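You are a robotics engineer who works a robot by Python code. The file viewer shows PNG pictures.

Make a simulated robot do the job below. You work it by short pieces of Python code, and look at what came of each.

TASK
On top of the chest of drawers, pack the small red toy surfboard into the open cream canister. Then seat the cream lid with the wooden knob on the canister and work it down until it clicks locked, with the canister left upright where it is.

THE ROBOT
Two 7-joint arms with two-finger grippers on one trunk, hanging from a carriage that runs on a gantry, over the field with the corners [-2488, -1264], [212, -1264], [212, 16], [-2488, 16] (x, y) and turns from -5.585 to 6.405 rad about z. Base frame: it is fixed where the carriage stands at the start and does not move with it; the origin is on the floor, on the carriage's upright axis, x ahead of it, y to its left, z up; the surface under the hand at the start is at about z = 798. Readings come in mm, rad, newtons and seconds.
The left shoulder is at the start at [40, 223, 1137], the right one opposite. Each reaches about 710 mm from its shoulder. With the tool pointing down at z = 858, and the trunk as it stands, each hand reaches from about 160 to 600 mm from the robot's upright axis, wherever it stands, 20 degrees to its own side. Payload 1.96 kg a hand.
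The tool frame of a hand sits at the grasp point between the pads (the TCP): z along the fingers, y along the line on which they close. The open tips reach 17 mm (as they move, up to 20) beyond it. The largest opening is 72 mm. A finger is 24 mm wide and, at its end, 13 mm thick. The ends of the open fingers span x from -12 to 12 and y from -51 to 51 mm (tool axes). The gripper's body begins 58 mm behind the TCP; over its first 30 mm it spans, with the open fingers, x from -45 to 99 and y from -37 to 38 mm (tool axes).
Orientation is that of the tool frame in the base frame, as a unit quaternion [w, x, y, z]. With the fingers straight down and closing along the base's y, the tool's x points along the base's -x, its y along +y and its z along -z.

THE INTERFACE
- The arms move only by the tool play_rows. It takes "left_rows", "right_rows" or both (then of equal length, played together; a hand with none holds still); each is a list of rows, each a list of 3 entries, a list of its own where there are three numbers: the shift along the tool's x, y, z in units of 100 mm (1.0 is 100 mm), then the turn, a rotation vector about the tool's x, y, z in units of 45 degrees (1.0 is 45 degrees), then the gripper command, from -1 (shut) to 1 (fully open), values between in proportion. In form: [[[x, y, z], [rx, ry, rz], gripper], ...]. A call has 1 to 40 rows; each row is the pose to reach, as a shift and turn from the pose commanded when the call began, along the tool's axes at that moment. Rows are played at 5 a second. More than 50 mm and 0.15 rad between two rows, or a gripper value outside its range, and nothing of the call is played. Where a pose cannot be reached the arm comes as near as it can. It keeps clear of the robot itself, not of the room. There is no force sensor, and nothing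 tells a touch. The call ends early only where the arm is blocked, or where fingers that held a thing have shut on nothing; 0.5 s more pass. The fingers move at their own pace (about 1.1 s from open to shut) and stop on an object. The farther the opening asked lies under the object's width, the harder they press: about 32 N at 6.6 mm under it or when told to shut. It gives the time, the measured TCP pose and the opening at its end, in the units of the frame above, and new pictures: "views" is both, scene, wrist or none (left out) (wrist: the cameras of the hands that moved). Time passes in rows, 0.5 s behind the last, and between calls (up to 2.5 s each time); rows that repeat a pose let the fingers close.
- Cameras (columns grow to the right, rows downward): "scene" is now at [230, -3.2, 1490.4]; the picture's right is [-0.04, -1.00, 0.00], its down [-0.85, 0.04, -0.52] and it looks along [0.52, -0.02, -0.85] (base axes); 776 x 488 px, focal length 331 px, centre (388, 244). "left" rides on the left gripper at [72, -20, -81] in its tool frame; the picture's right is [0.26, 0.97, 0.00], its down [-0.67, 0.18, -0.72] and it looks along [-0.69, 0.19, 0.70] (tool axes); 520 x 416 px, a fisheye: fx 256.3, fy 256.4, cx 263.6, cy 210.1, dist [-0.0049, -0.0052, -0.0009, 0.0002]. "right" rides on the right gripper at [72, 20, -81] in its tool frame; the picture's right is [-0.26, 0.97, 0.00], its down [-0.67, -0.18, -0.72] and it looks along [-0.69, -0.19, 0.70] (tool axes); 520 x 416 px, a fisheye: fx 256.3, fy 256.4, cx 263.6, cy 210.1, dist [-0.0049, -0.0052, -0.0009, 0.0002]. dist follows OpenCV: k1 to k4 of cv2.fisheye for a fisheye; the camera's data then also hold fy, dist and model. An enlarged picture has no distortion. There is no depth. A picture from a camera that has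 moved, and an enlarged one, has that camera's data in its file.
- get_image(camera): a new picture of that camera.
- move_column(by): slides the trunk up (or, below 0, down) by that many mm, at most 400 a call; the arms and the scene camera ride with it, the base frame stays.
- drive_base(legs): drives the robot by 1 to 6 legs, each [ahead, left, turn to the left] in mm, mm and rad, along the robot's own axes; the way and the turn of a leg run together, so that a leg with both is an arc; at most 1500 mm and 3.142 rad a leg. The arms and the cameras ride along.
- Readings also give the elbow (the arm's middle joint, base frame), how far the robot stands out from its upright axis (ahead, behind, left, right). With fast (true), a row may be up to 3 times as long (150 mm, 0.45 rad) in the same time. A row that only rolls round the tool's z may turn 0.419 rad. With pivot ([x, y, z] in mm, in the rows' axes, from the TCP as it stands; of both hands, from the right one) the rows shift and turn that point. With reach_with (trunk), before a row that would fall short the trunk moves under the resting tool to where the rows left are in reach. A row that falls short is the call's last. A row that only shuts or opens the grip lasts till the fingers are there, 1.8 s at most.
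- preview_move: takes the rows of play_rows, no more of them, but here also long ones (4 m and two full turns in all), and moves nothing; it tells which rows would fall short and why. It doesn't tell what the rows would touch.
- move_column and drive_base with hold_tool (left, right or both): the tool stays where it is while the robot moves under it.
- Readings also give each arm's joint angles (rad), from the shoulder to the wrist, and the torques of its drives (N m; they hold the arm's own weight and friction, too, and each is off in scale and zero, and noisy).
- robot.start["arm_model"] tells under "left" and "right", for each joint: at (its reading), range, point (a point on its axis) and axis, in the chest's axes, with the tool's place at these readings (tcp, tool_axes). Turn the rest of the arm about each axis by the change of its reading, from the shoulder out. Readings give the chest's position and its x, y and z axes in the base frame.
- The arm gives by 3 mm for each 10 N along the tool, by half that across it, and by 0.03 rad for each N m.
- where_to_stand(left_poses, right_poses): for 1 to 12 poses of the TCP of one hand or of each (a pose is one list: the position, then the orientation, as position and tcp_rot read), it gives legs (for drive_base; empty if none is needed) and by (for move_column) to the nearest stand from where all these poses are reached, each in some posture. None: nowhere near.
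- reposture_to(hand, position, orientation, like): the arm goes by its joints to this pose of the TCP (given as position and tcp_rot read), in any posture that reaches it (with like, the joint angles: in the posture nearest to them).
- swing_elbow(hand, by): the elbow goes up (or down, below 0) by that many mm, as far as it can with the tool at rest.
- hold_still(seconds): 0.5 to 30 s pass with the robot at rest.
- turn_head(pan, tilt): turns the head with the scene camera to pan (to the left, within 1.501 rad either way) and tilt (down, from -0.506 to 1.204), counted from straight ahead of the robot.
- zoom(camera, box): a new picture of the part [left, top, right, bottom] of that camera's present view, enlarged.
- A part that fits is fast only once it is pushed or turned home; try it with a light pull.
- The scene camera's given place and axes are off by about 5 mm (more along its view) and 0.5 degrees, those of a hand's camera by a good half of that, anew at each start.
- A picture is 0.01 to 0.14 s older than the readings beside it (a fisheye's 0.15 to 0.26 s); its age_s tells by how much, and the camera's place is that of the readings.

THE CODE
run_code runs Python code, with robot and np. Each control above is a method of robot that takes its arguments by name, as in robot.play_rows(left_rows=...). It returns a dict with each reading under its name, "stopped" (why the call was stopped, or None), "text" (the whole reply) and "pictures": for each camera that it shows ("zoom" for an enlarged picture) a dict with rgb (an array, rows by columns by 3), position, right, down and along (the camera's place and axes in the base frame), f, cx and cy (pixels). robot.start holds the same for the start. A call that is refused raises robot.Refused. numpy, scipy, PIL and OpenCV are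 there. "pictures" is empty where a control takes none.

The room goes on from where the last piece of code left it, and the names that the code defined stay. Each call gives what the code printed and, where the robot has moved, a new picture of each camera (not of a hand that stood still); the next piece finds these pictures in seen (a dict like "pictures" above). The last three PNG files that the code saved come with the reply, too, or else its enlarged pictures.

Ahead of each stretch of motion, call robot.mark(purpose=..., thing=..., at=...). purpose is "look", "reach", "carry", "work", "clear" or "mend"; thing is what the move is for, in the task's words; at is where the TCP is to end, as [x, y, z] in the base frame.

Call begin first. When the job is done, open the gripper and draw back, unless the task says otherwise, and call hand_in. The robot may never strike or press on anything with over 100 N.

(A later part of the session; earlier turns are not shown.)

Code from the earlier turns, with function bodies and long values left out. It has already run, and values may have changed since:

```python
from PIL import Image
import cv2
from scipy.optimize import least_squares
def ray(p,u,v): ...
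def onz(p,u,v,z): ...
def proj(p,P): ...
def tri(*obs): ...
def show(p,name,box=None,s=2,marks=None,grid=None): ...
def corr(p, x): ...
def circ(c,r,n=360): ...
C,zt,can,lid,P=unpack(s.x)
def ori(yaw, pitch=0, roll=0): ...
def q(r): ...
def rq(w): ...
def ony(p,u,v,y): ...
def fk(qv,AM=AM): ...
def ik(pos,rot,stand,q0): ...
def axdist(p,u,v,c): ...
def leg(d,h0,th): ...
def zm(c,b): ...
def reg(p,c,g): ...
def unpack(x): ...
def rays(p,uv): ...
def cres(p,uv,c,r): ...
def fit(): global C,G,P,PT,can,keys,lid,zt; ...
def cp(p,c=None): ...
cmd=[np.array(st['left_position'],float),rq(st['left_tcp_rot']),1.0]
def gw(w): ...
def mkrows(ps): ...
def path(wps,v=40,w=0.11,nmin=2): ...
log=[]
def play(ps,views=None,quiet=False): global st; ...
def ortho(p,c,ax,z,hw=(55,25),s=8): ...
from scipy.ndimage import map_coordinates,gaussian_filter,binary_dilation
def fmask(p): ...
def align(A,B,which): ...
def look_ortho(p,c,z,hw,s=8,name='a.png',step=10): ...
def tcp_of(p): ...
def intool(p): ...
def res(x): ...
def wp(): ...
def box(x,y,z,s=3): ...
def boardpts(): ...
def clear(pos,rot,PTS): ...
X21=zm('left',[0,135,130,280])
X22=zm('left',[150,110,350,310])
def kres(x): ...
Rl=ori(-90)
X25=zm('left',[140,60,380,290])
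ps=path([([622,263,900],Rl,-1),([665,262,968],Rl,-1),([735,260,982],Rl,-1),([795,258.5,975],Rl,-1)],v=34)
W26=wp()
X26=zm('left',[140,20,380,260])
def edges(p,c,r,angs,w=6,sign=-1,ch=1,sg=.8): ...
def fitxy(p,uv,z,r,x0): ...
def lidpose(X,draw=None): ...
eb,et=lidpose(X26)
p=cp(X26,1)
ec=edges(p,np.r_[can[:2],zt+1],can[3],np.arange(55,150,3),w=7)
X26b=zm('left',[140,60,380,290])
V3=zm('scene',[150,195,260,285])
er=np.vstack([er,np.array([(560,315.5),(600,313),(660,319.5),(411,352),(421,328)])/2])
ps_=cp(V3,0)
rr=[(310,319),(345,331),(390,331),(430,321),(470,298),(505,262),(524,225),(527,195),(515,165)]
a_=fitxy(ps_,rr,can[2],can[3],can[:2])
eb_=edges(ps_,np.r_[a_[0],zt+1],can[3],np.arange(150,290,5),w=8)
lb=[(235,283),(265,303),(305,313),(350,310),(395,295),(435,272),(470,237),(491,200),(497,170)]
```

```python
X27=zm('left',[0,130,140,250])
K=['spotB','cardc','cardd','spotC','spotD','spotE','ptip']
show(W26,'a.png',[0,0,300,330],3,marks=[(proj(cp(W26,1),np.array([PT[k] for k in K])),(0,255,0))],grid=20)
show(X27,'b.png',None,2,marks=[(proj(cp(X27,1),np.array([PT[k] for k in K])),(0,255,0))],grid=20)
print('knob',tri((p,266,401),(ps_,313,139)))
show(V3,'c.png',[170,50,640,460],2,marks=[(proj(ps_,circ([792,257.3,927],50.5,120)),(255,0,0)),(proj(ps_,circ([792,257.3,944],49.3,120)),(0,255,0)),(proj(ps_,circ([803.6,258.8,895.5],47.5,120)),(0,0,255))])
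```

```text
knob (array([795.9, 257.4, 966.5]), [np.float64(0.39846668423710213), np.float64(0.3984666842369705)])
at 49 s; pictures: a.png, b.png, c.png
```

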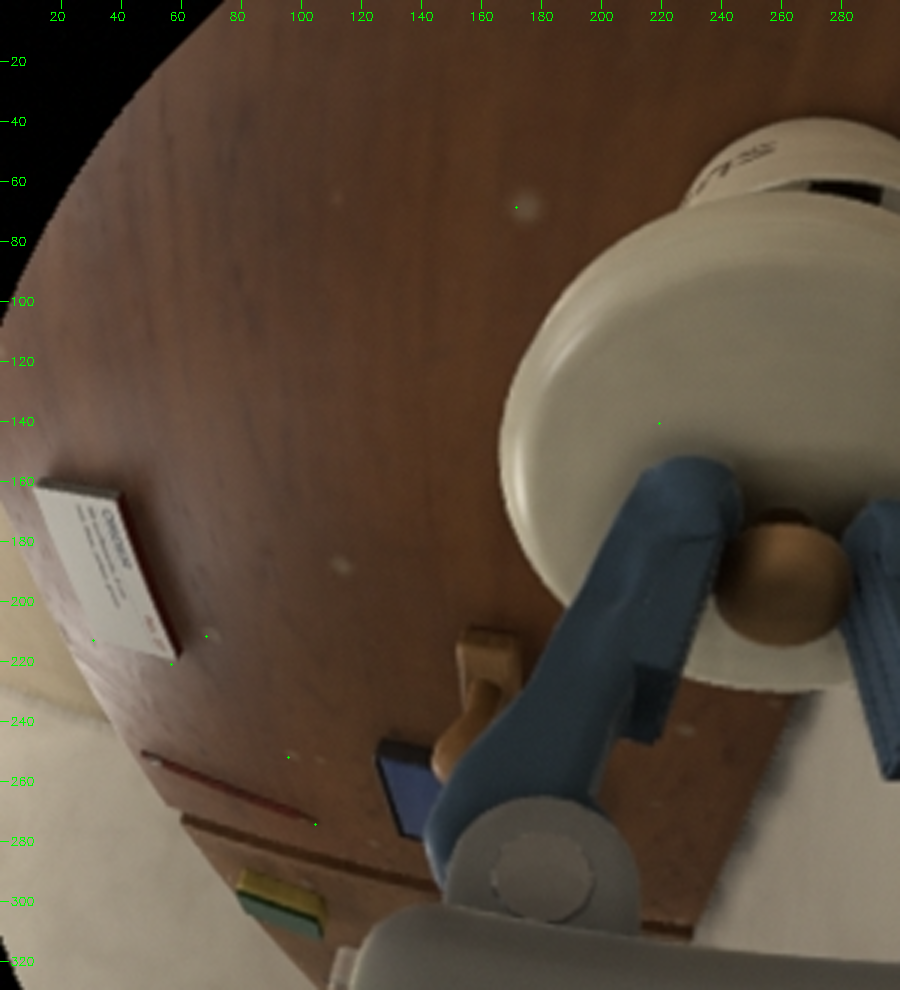

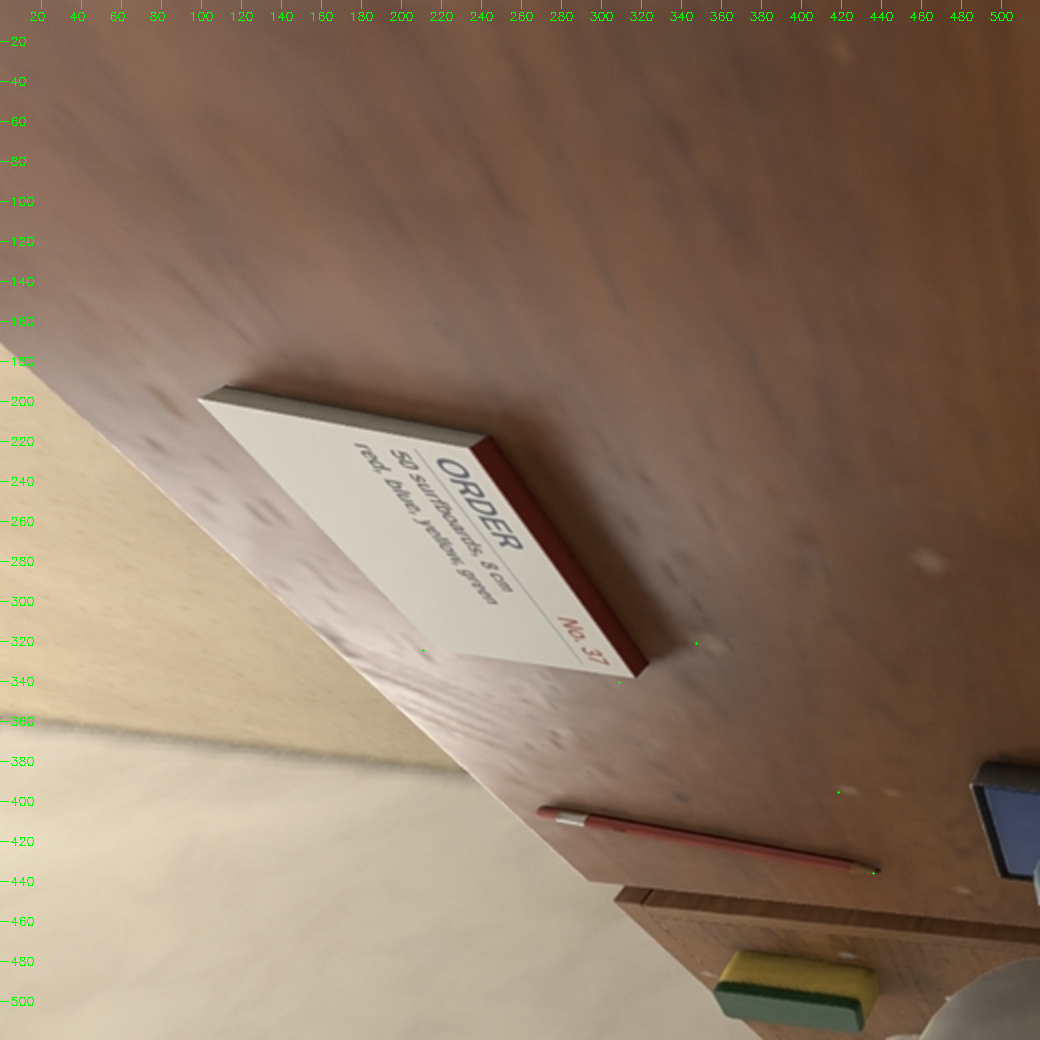

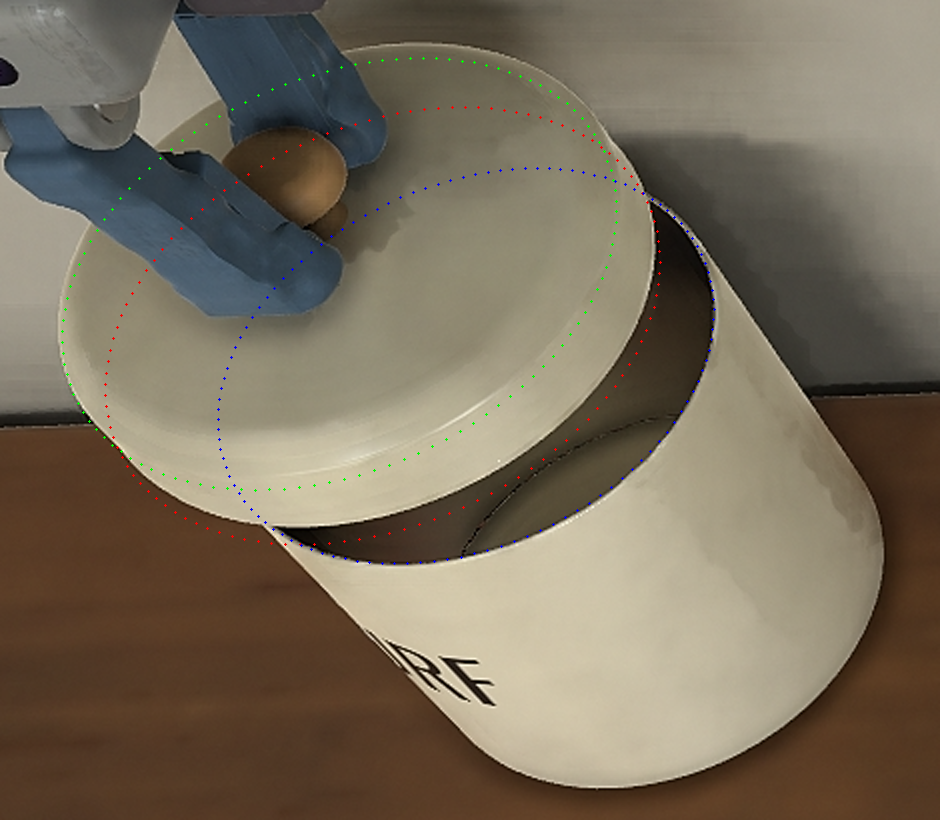

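```python
st=play(path([([803,259.3,966],Rl,-1),([804.3,259.5,950],Rl,-1)],v=10))
W28=wp();print(tcp_of(W28)[0],np.degrees((tcp_of(W28)[1]*Rl.inv()).as_rotvec()).round(2).tolist());X28=zm('left',[140,20,380,260])
def check(X):
    p=cp(X,1);Tp,Tr=tcp_of(X)
    ec=edges(p,np.r_[806,258.8,zt+1],can[3],np.arange(62,145,3),w=7);cb=fitxy(p,ec,zt+1,can[3],can[:2]);print('wrist: can base',cb,' minus lid',cb[0]-Tp[:2]-[.2,-1.1])
    V=zm('scene',[160,200,260,285]);ps_=cp(V,0)
    eb_=edges(ps_,np.r_[803.6,258.8,zt+1],can[3],np.arange(150,290,5),w=8);c2=fitxy(ps_,eb_,zt+1,can[3],can[:2]);print('scene base',c2)
    return V
V4=check(X28)
show(V4,'c.png',[120,30,640,480],2,grid=20);Image.fromarray(X28['rgb']).save('a.png')
```

```text
t 50.1 pos [804.3, 258.2, 947.4] err [ 0.  -1.3 -2.6] rot err [-0.16, -0.0, -0.16] w 16.9 tq [6.15, -9.46, -1.45, -4.29, 0.13, 0.1, 0.06] chest [206.5, 6.8, 1138.0]
[804.7 258.4 947.8] [-0.07, 0.04, -0.26]
wrist: can base (array([804.2, 258.8]), np.float64(0.07923328066111075))  minus lid [-0.7  1.5]
scene base (array([803.5, 258.7]), np.float64(0.11290115826517452))
at 50 s; pictures: scene, left, c.png, a.png
```

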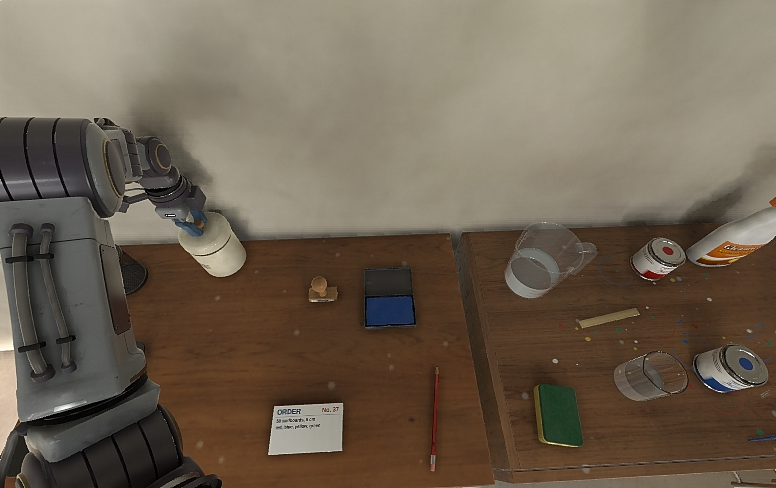

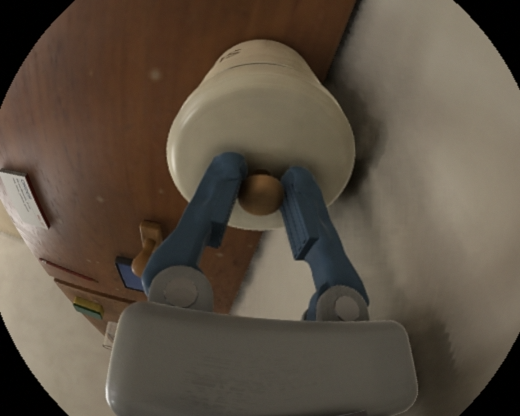

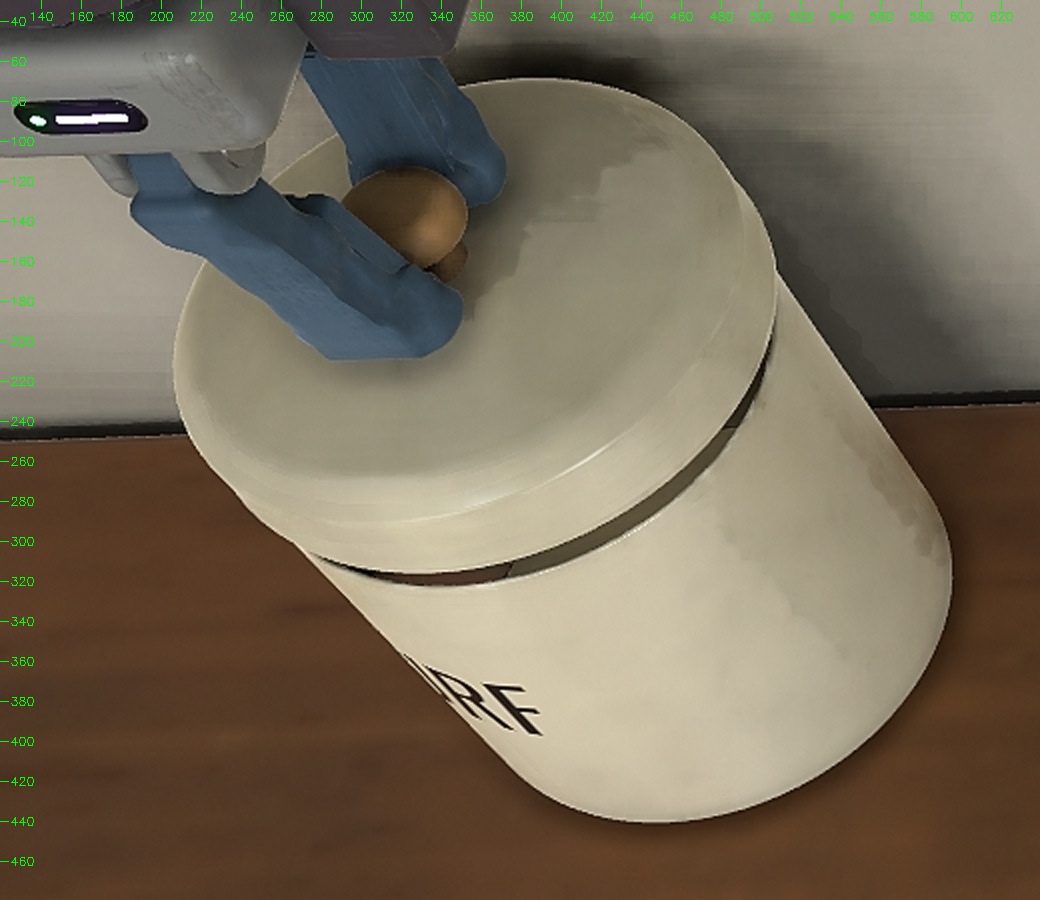

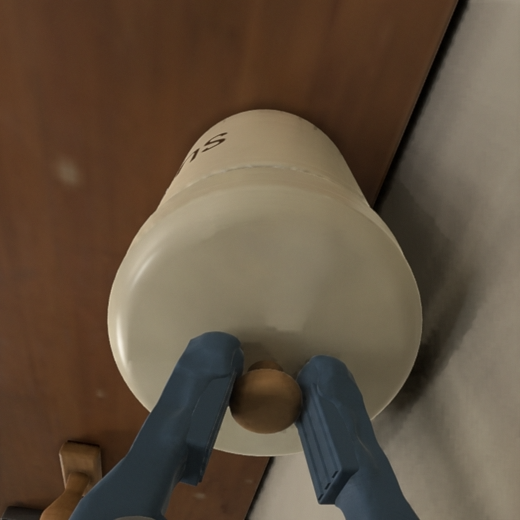

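```python
ps_=cp(V4,0)
f2=lambda L:[(120+u/2-.25,30+v/2-.25) for u,v in L]
rr=f2([(345,572),(400,585),(450,587),(510,580),(580,559),(650,521),(710,467),(750,409),(770,360)])
lb=f2([(262,520),(300,546),(360,567),(420,572),(480,567),(550,550),(620,517),(690,464),(740,400),(772,330),(777,275),(765,225)])
print('rim',fitxy(ps_,rr,895.2,47.5,can[:2]))
for z in (900,901.8,903.5):print('lid',z,fitxy(ps_,lb,z,50.5,can[:2]), least_squares(lambda x:cres(ps_,lb,np.r_[x[:2],z],x[2]),[804,258,50]).x)
```

```text
rim (array([803. , 258.3]), np.float64(0.18607559012014221))
lid 900 (array([806.4, 259.6]), np.float64(0.21814653357433375)) [806.4 259.6  50.5]
lid 901.8 (array([805.3, 258.6]), np.float64(0.23448922130967212)) [805.1 258.5  50.3]
lid 903.5 (array([804.3, 257.7]), np.float64(0.26532806861759234)) [803.9 257.4  50.2]
at 50 s; pictures: none, as the robot has not moved
```

```python
pc=np.array([803.2,260.5])
robot.mark(purpose='carry',thing='cream lid with the wooden knob',at=[803.2,260.5,938])
st=play([(np.r_[pc,z],Rl,-1) for z in (948,945,941.5,938)])
W29=wp();print(tcp_of(W29)[0]);X29=zm('left',[140,20,380,260]);V5=check(X29)
```

```text
t 51.4 pos [804.9, 259.6, 934.8] err [ 1.7 -0.9 -3.2] rot err [-0.16, -0.0, -0.16] w 16.9 tq [6.3, -9.23, -1.54, -4.18, 0.14, 0.1, 0.05] chest [206.5, 6.8, 1138.0]
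[804.3 259.6 934.6]
wrist: can base (array([804.1, 258.6]), np.float64(0.07433438117235265))  minus lid [-0.3  0.1]
scene base (array([803.5, 258.7]), np.float64(0.10426443730984919))
at 51 s; pictures: scene, left, 164_zoom.png, 165_zoom.png
```

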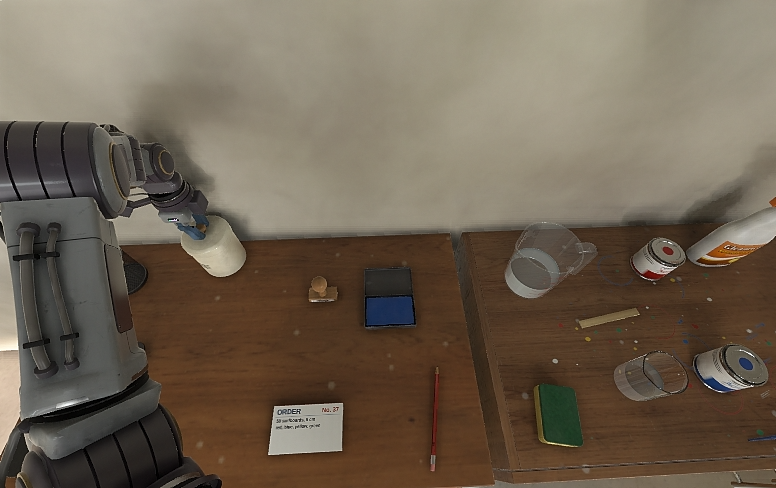

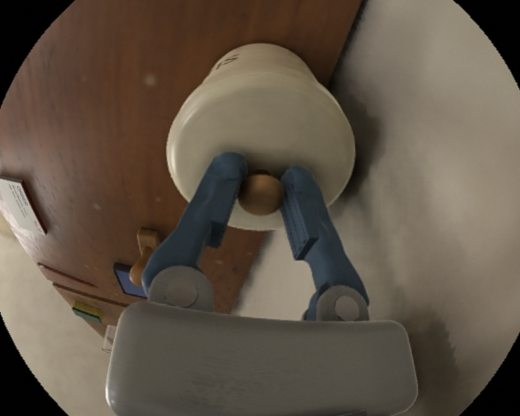

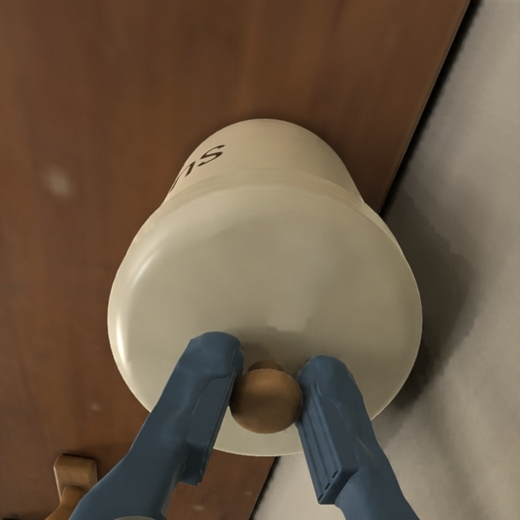

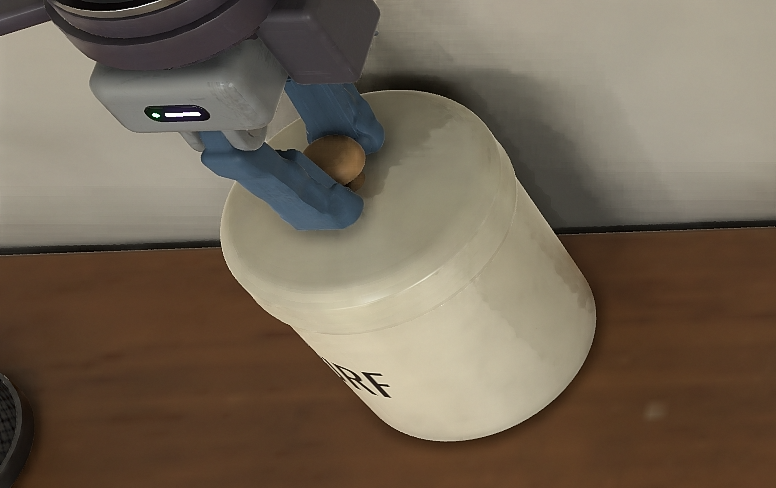

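```python
def lidz(V,z0):
    ps_=cp(V,0)
    eb_=edges(ps_,np.r_[803.6,258.8,zt+1],can[3],np.arange(150,290,5),w=8);c2=fitxy(ps_,eb_,zt+1,can[3],can[:2])[0]
    e=edges(ps_,np.r_[c2,z0],49.3,np.arange(-45,5,3),w=7)
    s=least_squares(lambda x:cres(ps_,e,np.r_[c2,x[0]],49.3),[z0],loss='soft_l1',f_scale=.2)
    return round(s.x[0],2),round(np.std(s.fun),2)
def force(s_,ref):
    qv=np.array(s_['left_joint angles']);J=np.array([(fk(qv+1e-4*np.eye(7)[i])[0]-fk(qv)[0])/1e-4/1000 for i in range(7)])
    return -np.linalg.lstsq(J,np.array(s_['left_joint torques'])-ref,rcond=None)[0]
tq0=np.mean([l[1]['left_joint torques'] for l in log[-2:]],0)
print(lidz(V4,919),lidz(V5,906))
robot.mark(purpose='work',thing='cream lid with the wooden knob',at=[803.2,260.5,927])
st=play([(np.r_[pc,z],Rl,-1) for z in (934,930,926,923)])
X30=zm('left',[140,20,380,260]);print(tcp_of(X30)[0],force(st,tq0));V6=check(X30);print(lidz(V6,tcp_of(X30)[0][2]-28))
```

```text
(np.float64(921.82), np.float64(0.7)) (np.float64(908.49), np.float64(0.2))
t 52.4 pos [804.1, 260.2, 926.0] err [ 0.9 -0.3  3. ] rot err [-0.16, 0.16, -0.32] w 16.9 tq [3.5, -6.02, -0.71, -2.7, 0.5, 1.18, 0.09] chest [206.7, 7.0, 1138.4]
[804.8 260.3 925.4] [-2.2 -4.3 14.9]
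wrist: can base (array([804.9, 259.8]), np.float64(0.10104318342613741))  minus lid [-0.1  0.6]
scene base (array([803.8, 259.1]), np.float64(0.12539992788065693))
(np.float64(899.04), np.float64(0.34))
at 52 s; pictures: scene, left, 168_zoom.png, 169_zoom.png
```

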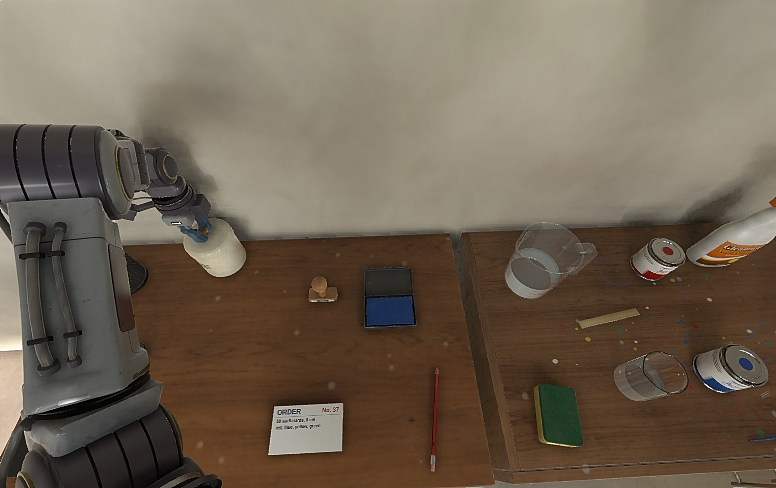

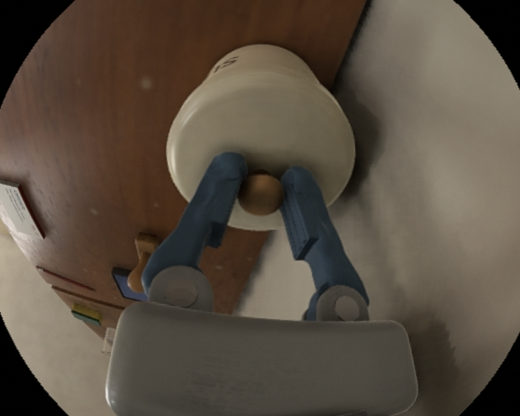

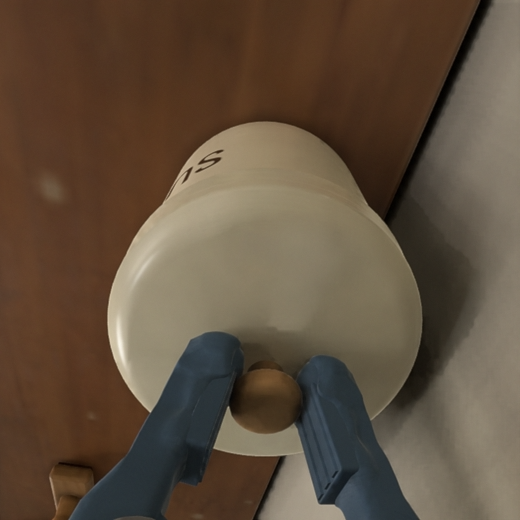

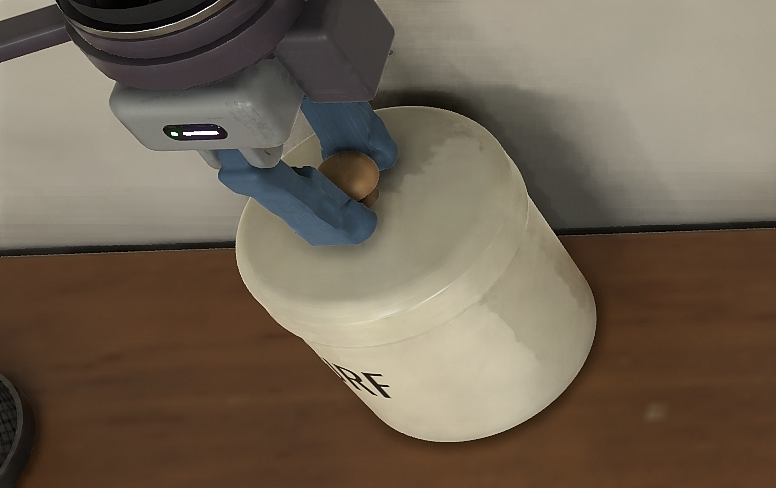

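```python
robot.mark(purpose='work',thing='cream lid with the wooden knob',at=[803.2,260.3,923])
pc=np.array([803.2,260.2])
st=play([(np.r_[pc,z],Rl,-1) for z in (920,916.5,913)])
X31=zm('left',[140,20,380,260]);print(tcp_of(X31)[0],force(st,tq0));V7=check(X31);print(lidz(V7,tcp_of(X31)[0][2]-26))
```

```text
STOPPED t: 53.7
left_position: [804.2, 259.9, 925.9]
left_tcp_rot: [0.001, 0.709, 0.705, 0.0]
left_gripper_width: 17.0
left_joint angles: [2.431, 0.677, -1.012, 1.459, -0.419, -0.733, -1.62]
left_joint torques: [6.1, -8.45, -0.81, -3.43, -0.19, 0.14, 0.05]
left_elbow: [616.8, 167.2, 1271.3]
right_position: [165.6, -484.2, 1167.8]
right_tcp_rot: [0.0, 0.385, 0.923, 0.0]
right_gripper_width: 72.0
right_joint angles: [2.831, -0.124, -0.956, 1.691, -1.028, -1.19, 0.072]
right_joint torques: [7.11, -2.07, -1.88, -5.76, 0.0, -0.15, -0.08]
right_elbow: [148.1, -235.4, 1380.2]
left joints allow a turn about the tool's z of: [1.92, -5.76]
trunk travel left (down, up): [-461.0, 379.0]
robot x, y, heading: [204.9, 4.2, -0.794]
stands out: [365.0, 94.0, 661.0, 426.0]
chest position: [206.6, 6.1, 1137.7]
chest axes: [[0.7033, -0.7109, -0.0001], [0.7109, 0.7033, 0.0003], [-0.0001, -0.0002, 1.0]]
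head pan, tilt: [0.749, 0.998]
stopped in row 3 (left hand): the arm was blocked; the commanded pose is now the measured one
t 53.7 pos [804.2, 259.9, 925.9] err [ 1.  -0.3 12.9] rot err [-0.08, -0.08, -0.32] w 17.0 tq [6.1, -8.45, -0.81, -3.43, -0.19, 0.14, 0.05] chest [206.6, 6.1, 1137.7]
[806.  259.3 926.1] [-0.8  1.2  3. ]
wrist: can base (array([806.1, 258.9]), np.float64(0.10994132917733743))  minus lid [-0.1  0.7]
scene base (array([803.9, 259. ]), np.float64(0.10380141026296703))
(np.float64(898.9), np.float64(0.31))
at 54 s; pictures: scene, 172_zoom.png, 173_zoom.png
```

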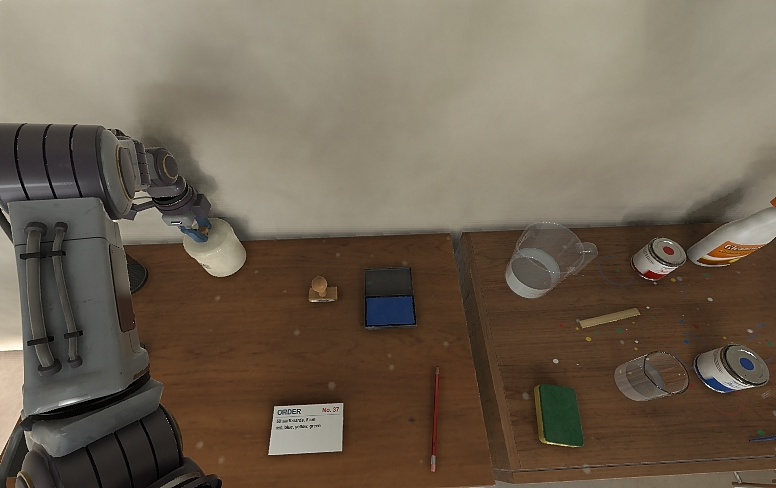

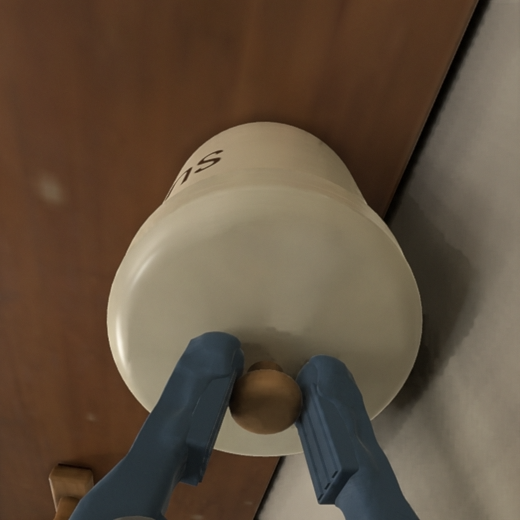

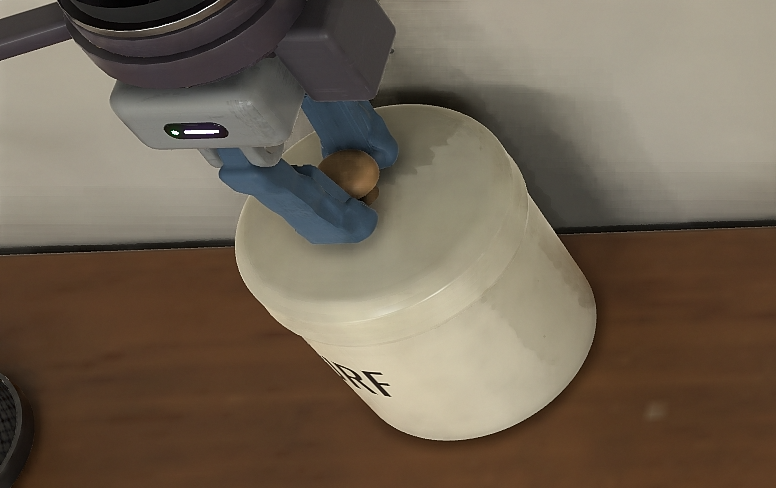

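```python
cmd[:]=[np.array(st['left_position'],float),rq(st['left_tcp_rot']),-1]
pb=cmd[0].copy();Rb_=cmd[1]
robot.mark(purpose='work',thing='cream lid with the wooden knob',at=[float(pb[0]),float(pb[1]),float(pb[2]+7)])
st=play([(pb+[0,0,dz],Rb_,-1) for dz in (3,6,8)])
X32=zm('left',[140,20,380,260]);print(tcp_of(X32)[0],force(st,tq0));V8=check(X32);print(lidz(V8,tcp_of(X32)[0][2]-28))
Image.fromarray(cv2.resize(np.dstack([V7['rgb'][...,1],V8['rgb'][...,1],V8['rgb'][...,1]]),None,fx=1.5,fy=1.5)).save('b.png')
Image.fromarray(cv2.resize(np.dstack([X31['rgb'][...,1],X32['rgb'][...,1],X32['rgb'][...,1]]),None,fx=1.5,fy=1.5)).save('a.png')
Image.fromarray(V8['rgb']).save('c.png')
```

```text
t 54.7 pos [802.5, 256.1, 932.9] err [-1.7 -3.8 -1. ] rot err [-0.08, 0.24, -0.16] w 17.0 tq [7.14, -10.06, -1.97, -4.06, 0.09, -0.06, 0.07] chest [206.0, 6.0, 1137.3]
[802.9 258.1 932. ] [ 1.5  2.  -4.4]
wrist: can base (array([803.5, 258. ]), np.float64(0.09485960435943648))  minus lid [0.4 1.1]
scene base (array([803.2, 258.2]), np.float64(0.10790598580925811))
(np.float64(905.28), np.float64(0.28))
at 55 s; pictures: scene, left, b.png, a.png, c.png
```

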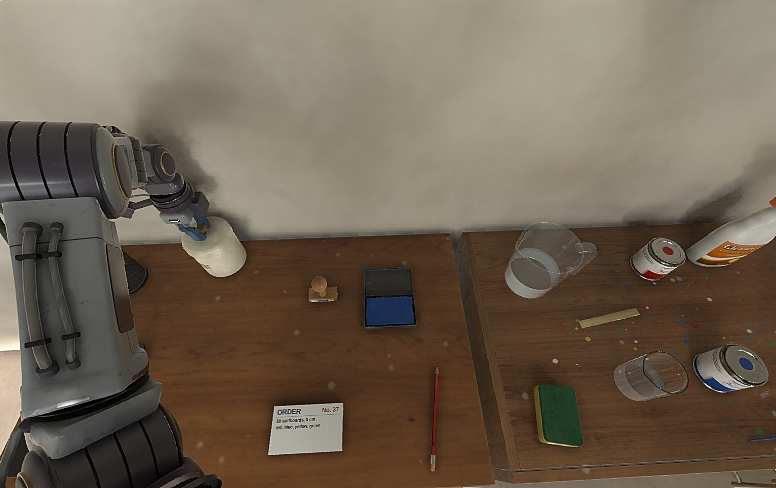

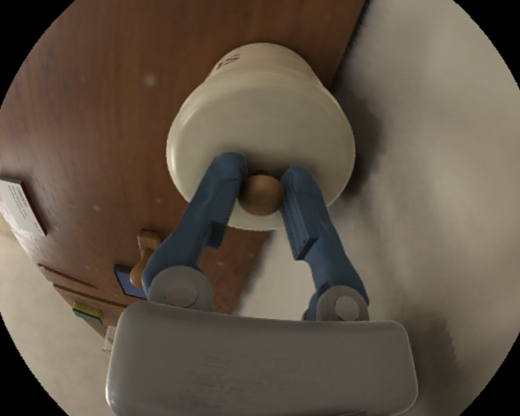

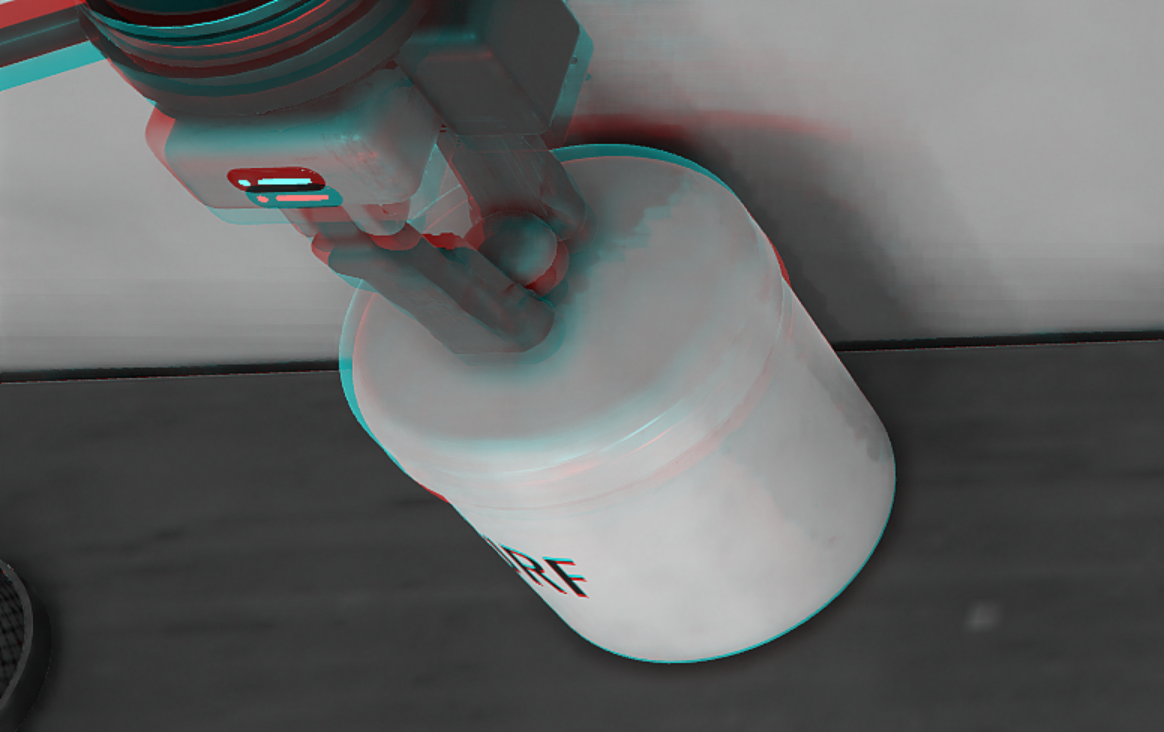

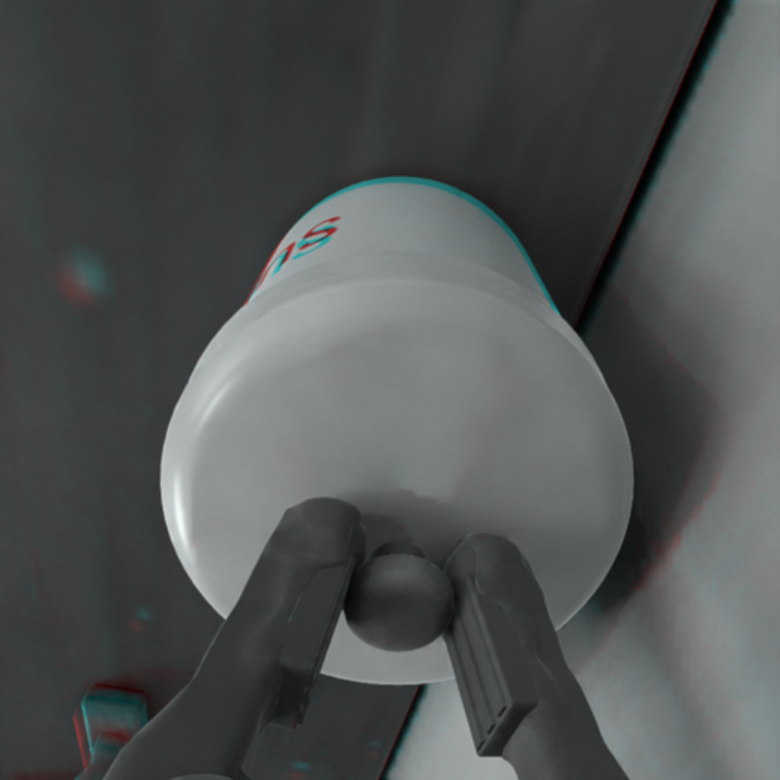

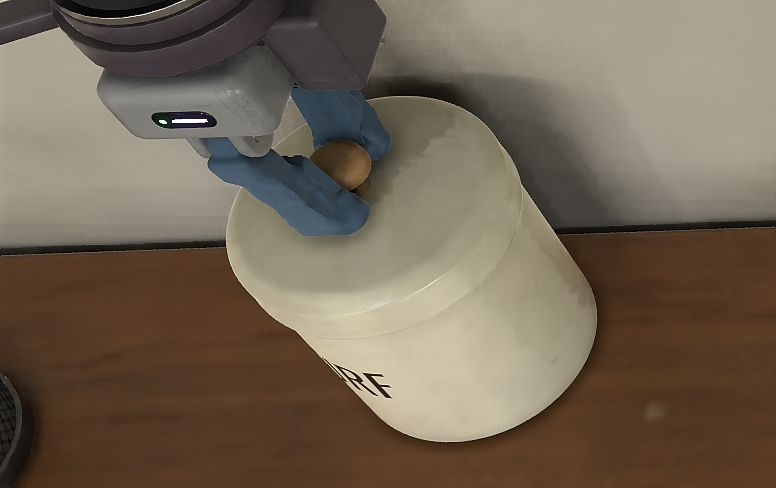

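```python
def enh(p,box,s,name,marks=None):
    im=p['rgb'].astype(float);g_=im.mean(2);e=np.clip(128+8*(gaussian_filter(g_,.6)-gaussian_filter(g_,5)),0,255)
    show(np.dstack([e]*3).astype(np.uint8),name,box,s,marks=marks,grid=20)
ps_=cp(V7,0);c2=np.array([803.9,259.0])
enh(V7,[220,90,610,450],3,'a.png',[(proj(ps_,circ(np.r_[c2,z],r,90)),col) for z,r,col in ((880,50.5,(255,0,0)),(895.2,50.5,(0,255,0)))])
# rim height on the same axis, from V4
p4=cp(V4,0);print('rim z',least_squares(lambda x:cres(p4,rr,np.r_[803.5,258.7,x[0]],47.5),[895]).x)
enh(X21,[0,100,420,420],2,'b.png',[(proj(cp(X21),circ(np.r_[lid[:2],zt+z],r,90)),col) for z,r,col in ((0,50.5,(255,0,0)),(15,50.5,(0,255,0)))])
```

```text
rim z [894.4]
at 55 s; pictures: a.png, b.png
```

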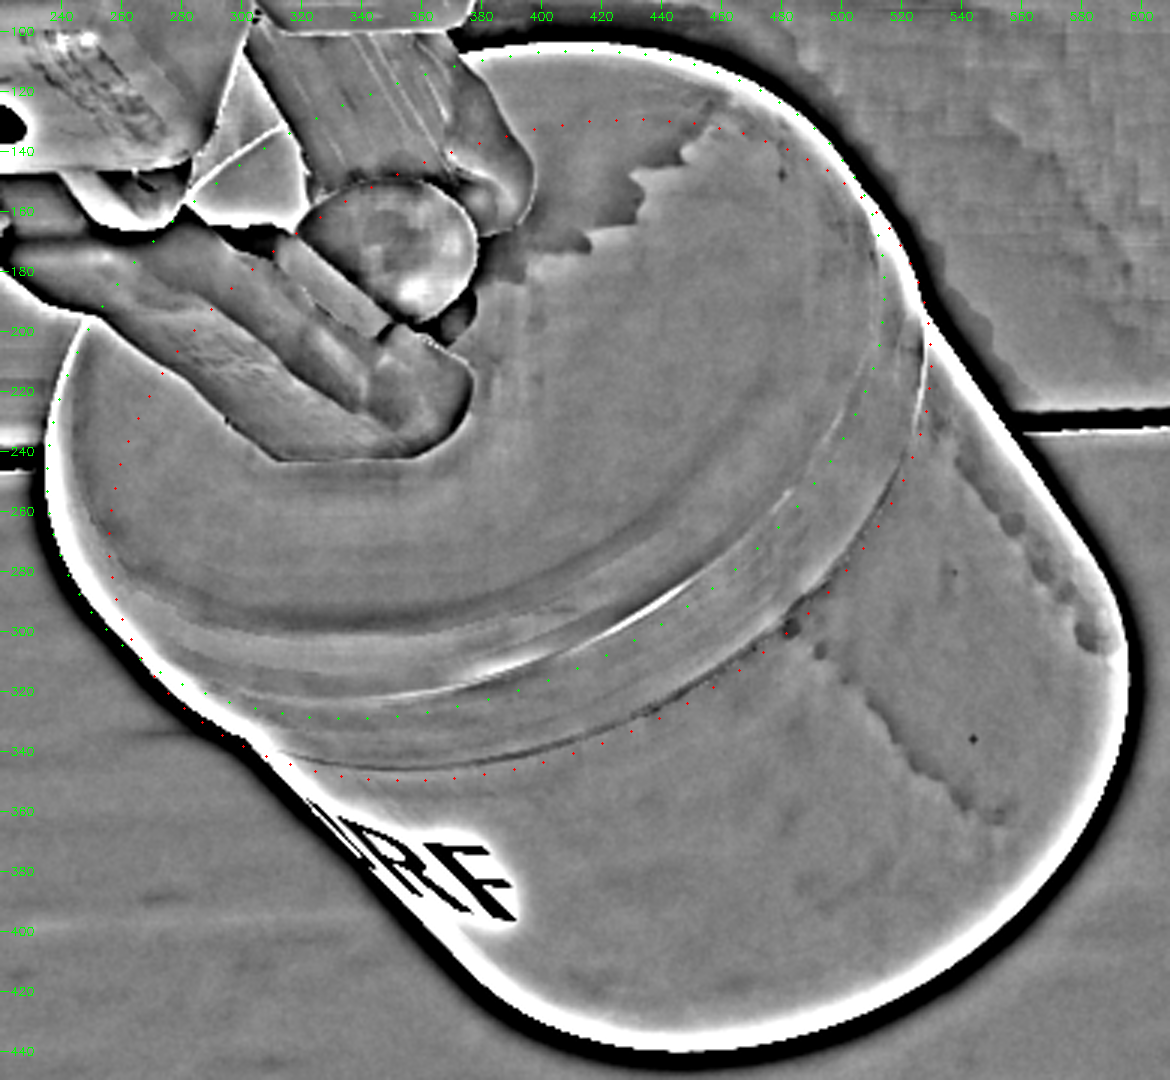

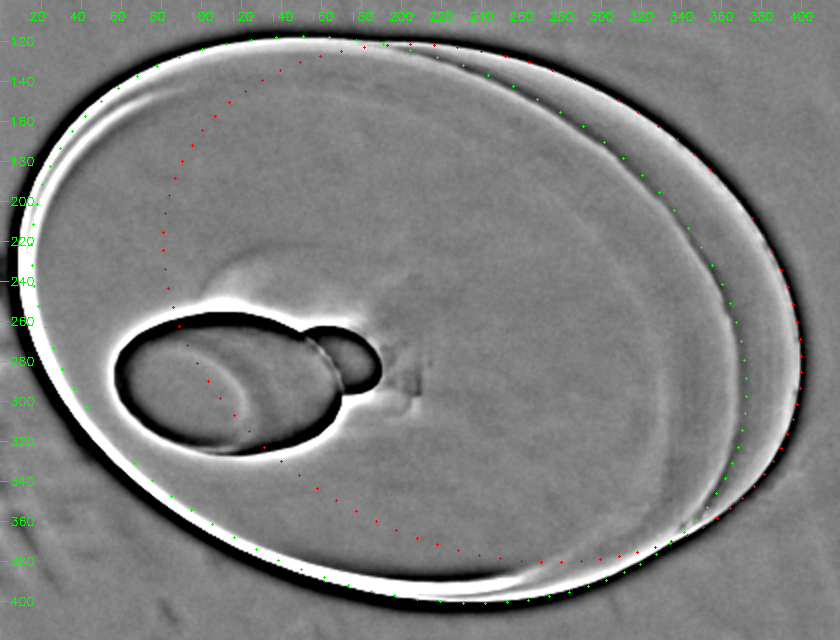

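```python
robot.mark(purpose='mend',thing='cream lid with the wooden knob',at=[804.2,260.6,947])
pc=np.array([804.4,260.6])
st=play([(np.r_[pc,z],Rb_,-1) for z in (940,951,961,964,959,951,947)])
X33=zm('left',[140,20,380,260]);print(tcp_of(X33)[0],np.degrees((tcp_of(X33)[1]*Rl.inv()).as_rotvec()).round(2).tolist(),force(st,tq0));V9=check(X33);print(lidz(V9,tcp_of(X33)[0][2]-26))
Image.fromarray(cv2.resize(np.dstack([X28['rgb'][...,1],X33['rgb'][...,1],X33['rgb'][...,1]]),None,fx=2,fy=2)).save('a.png')
show(V9,'c.png',[120,30,640,480],2,grid=20)
```

```text
t 56.5 pos [803.9, 258.7, 946.4] err [-0.5 -1.9 -0.6] rot err [-0.08, 0.24, -0.16] w 17.2 tq [6.13, -9.45, -1.64, -3.85, 0.16, 0.11, 0.06] chest [206.0, 6.0, 1137.3]
[804.8 259.9 945.7] [-0.11, 0.02, -0.25] [ 0.7  0.8 -0.5]
wrist: can base (array([805.8, 258.6]), np.float64(0.05643691831290255))  minus lid [ 0.9 -0.1]
scene base (array([803.2, 258.2]), np.float64(0.10980928174056083))
(np.float64(917.86), np.float64(0.17))
at 57 s; pictures: scene, left, a.png, c.png
```

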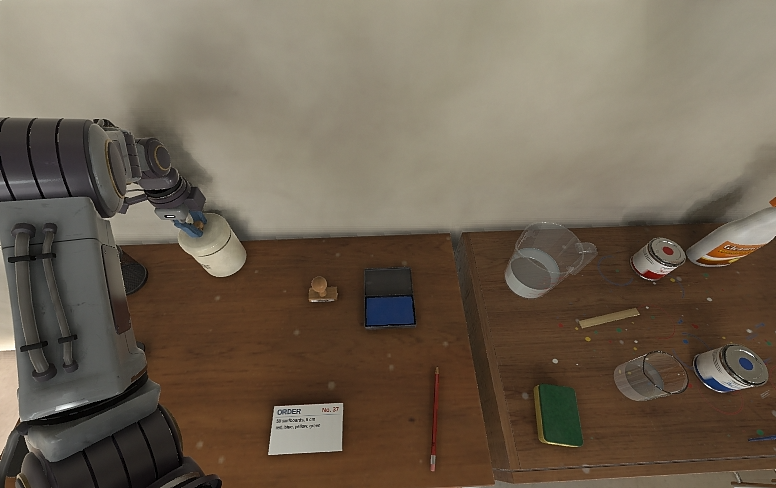

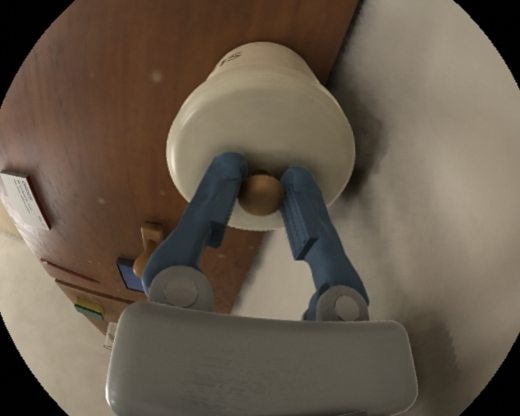

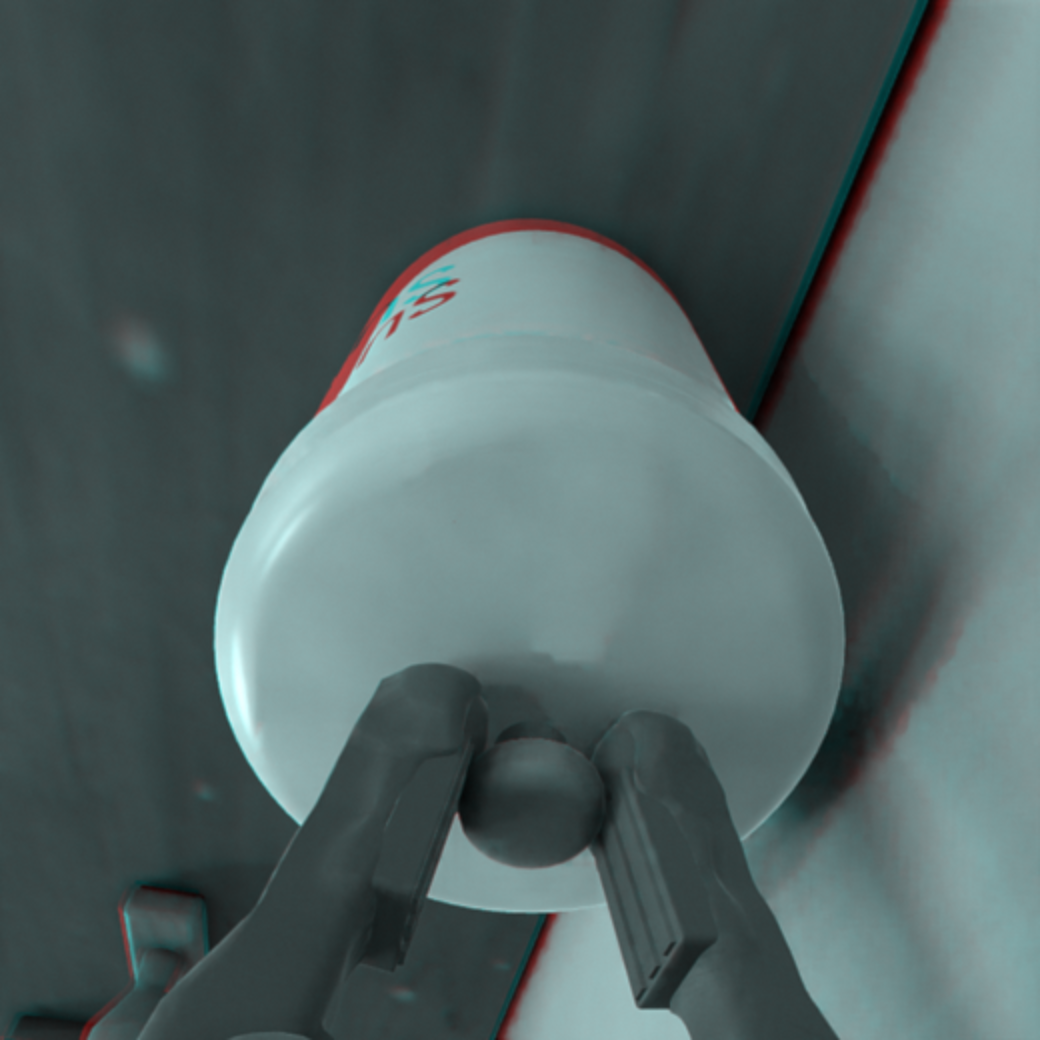

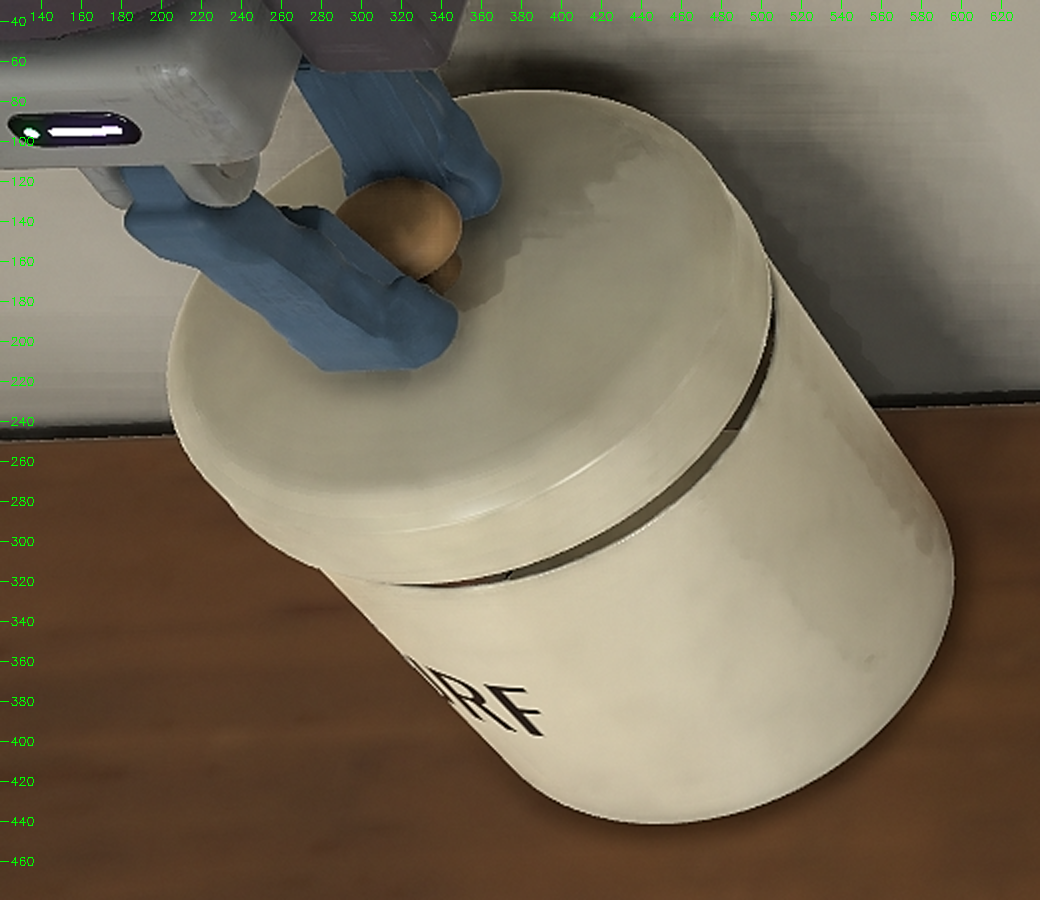

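```python
pc=pc+[1.0,-.6]
robot.mark(purpose='work',thing='cream lid with the wooden knob',at=[805.4,260,923])
def meas():
    X=zm('left',[140,20,380,260]);V=zm('scene',[160,200,260,285]);T=tcp_of(X)[0]
    ec=edges(cp(X,1),np.r_[805,258.8,zt+1],can[3],np.arange(62,145,3),w=7);cb=fitxy(cp(X,1),ec,zt+1,can[3],can[:2])
    print('cmd',cmd[0],'tcp',T,'F',force(st,tq0),'lidz',lidz(V,T[2]-26.5),'off',cb[0]-T[:2]-[.2,-1.1],'w',st['left_gripper_width'],'t',st['t'])
    return X,V
def sync():
    if st['stopped']: cmd[:2]=[np.array(st['left_position'],float),rq(st['left_tcp_rot'])]
for zs in ((944,939,934,930),(927,924),(921,918.5),(916,),(914,)):
    st=play([(np.r_[pc,z],Rb_,-1) for z in zs],quiet=True);sync();XX,VV=meas()
    if st['stopped']: break
```

```text
cmd [805.4 260.  930. ] tcp [804.9 257.9 929.3] F [-0.8 -0.5  0.4] lidz (np.float64(903.67), np.float64(0.57)) off [-1.1  0.9] w 17.2 t 57.7
cmd [805.4 260.  924. ] tcp [806.1 258.9 926. ] F [-1.7 -1.5  5.7] lidz (np.float64(899.78), np.float64(0.44)) off [-1.   0.8] w 17.2 t 58.4
cmd [805.4 260.  918.5] tcp [806.2 258.9 925.9] F [-3.9 -5.5 21.4] lidz (np.float64(898.87), np.float64(0.34)) off [-0.4  0.4] w 17.2 t 59.1
cmd [805.4 260.  916. ] tcp [803.4 258.2 925.5] F [-5.2 -8.6 28.7] lidz (np.float64(898.89), np.float64(0.35)) off [-0.4  0.6] w 16.7 t 59.5
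cmd [805.4 260.  914. ] tcp [803.6 258.2 925.4] F [ -5.3 -11.4  34.3] lidz (np.float64(898.87), np.float64(0.34)) off [-0.5  0.5] w 16.7 t 59.9
at 60 s; pictures: scene, left, 194_zoom.png, 196_zoom.png, 197_zoom.png
```

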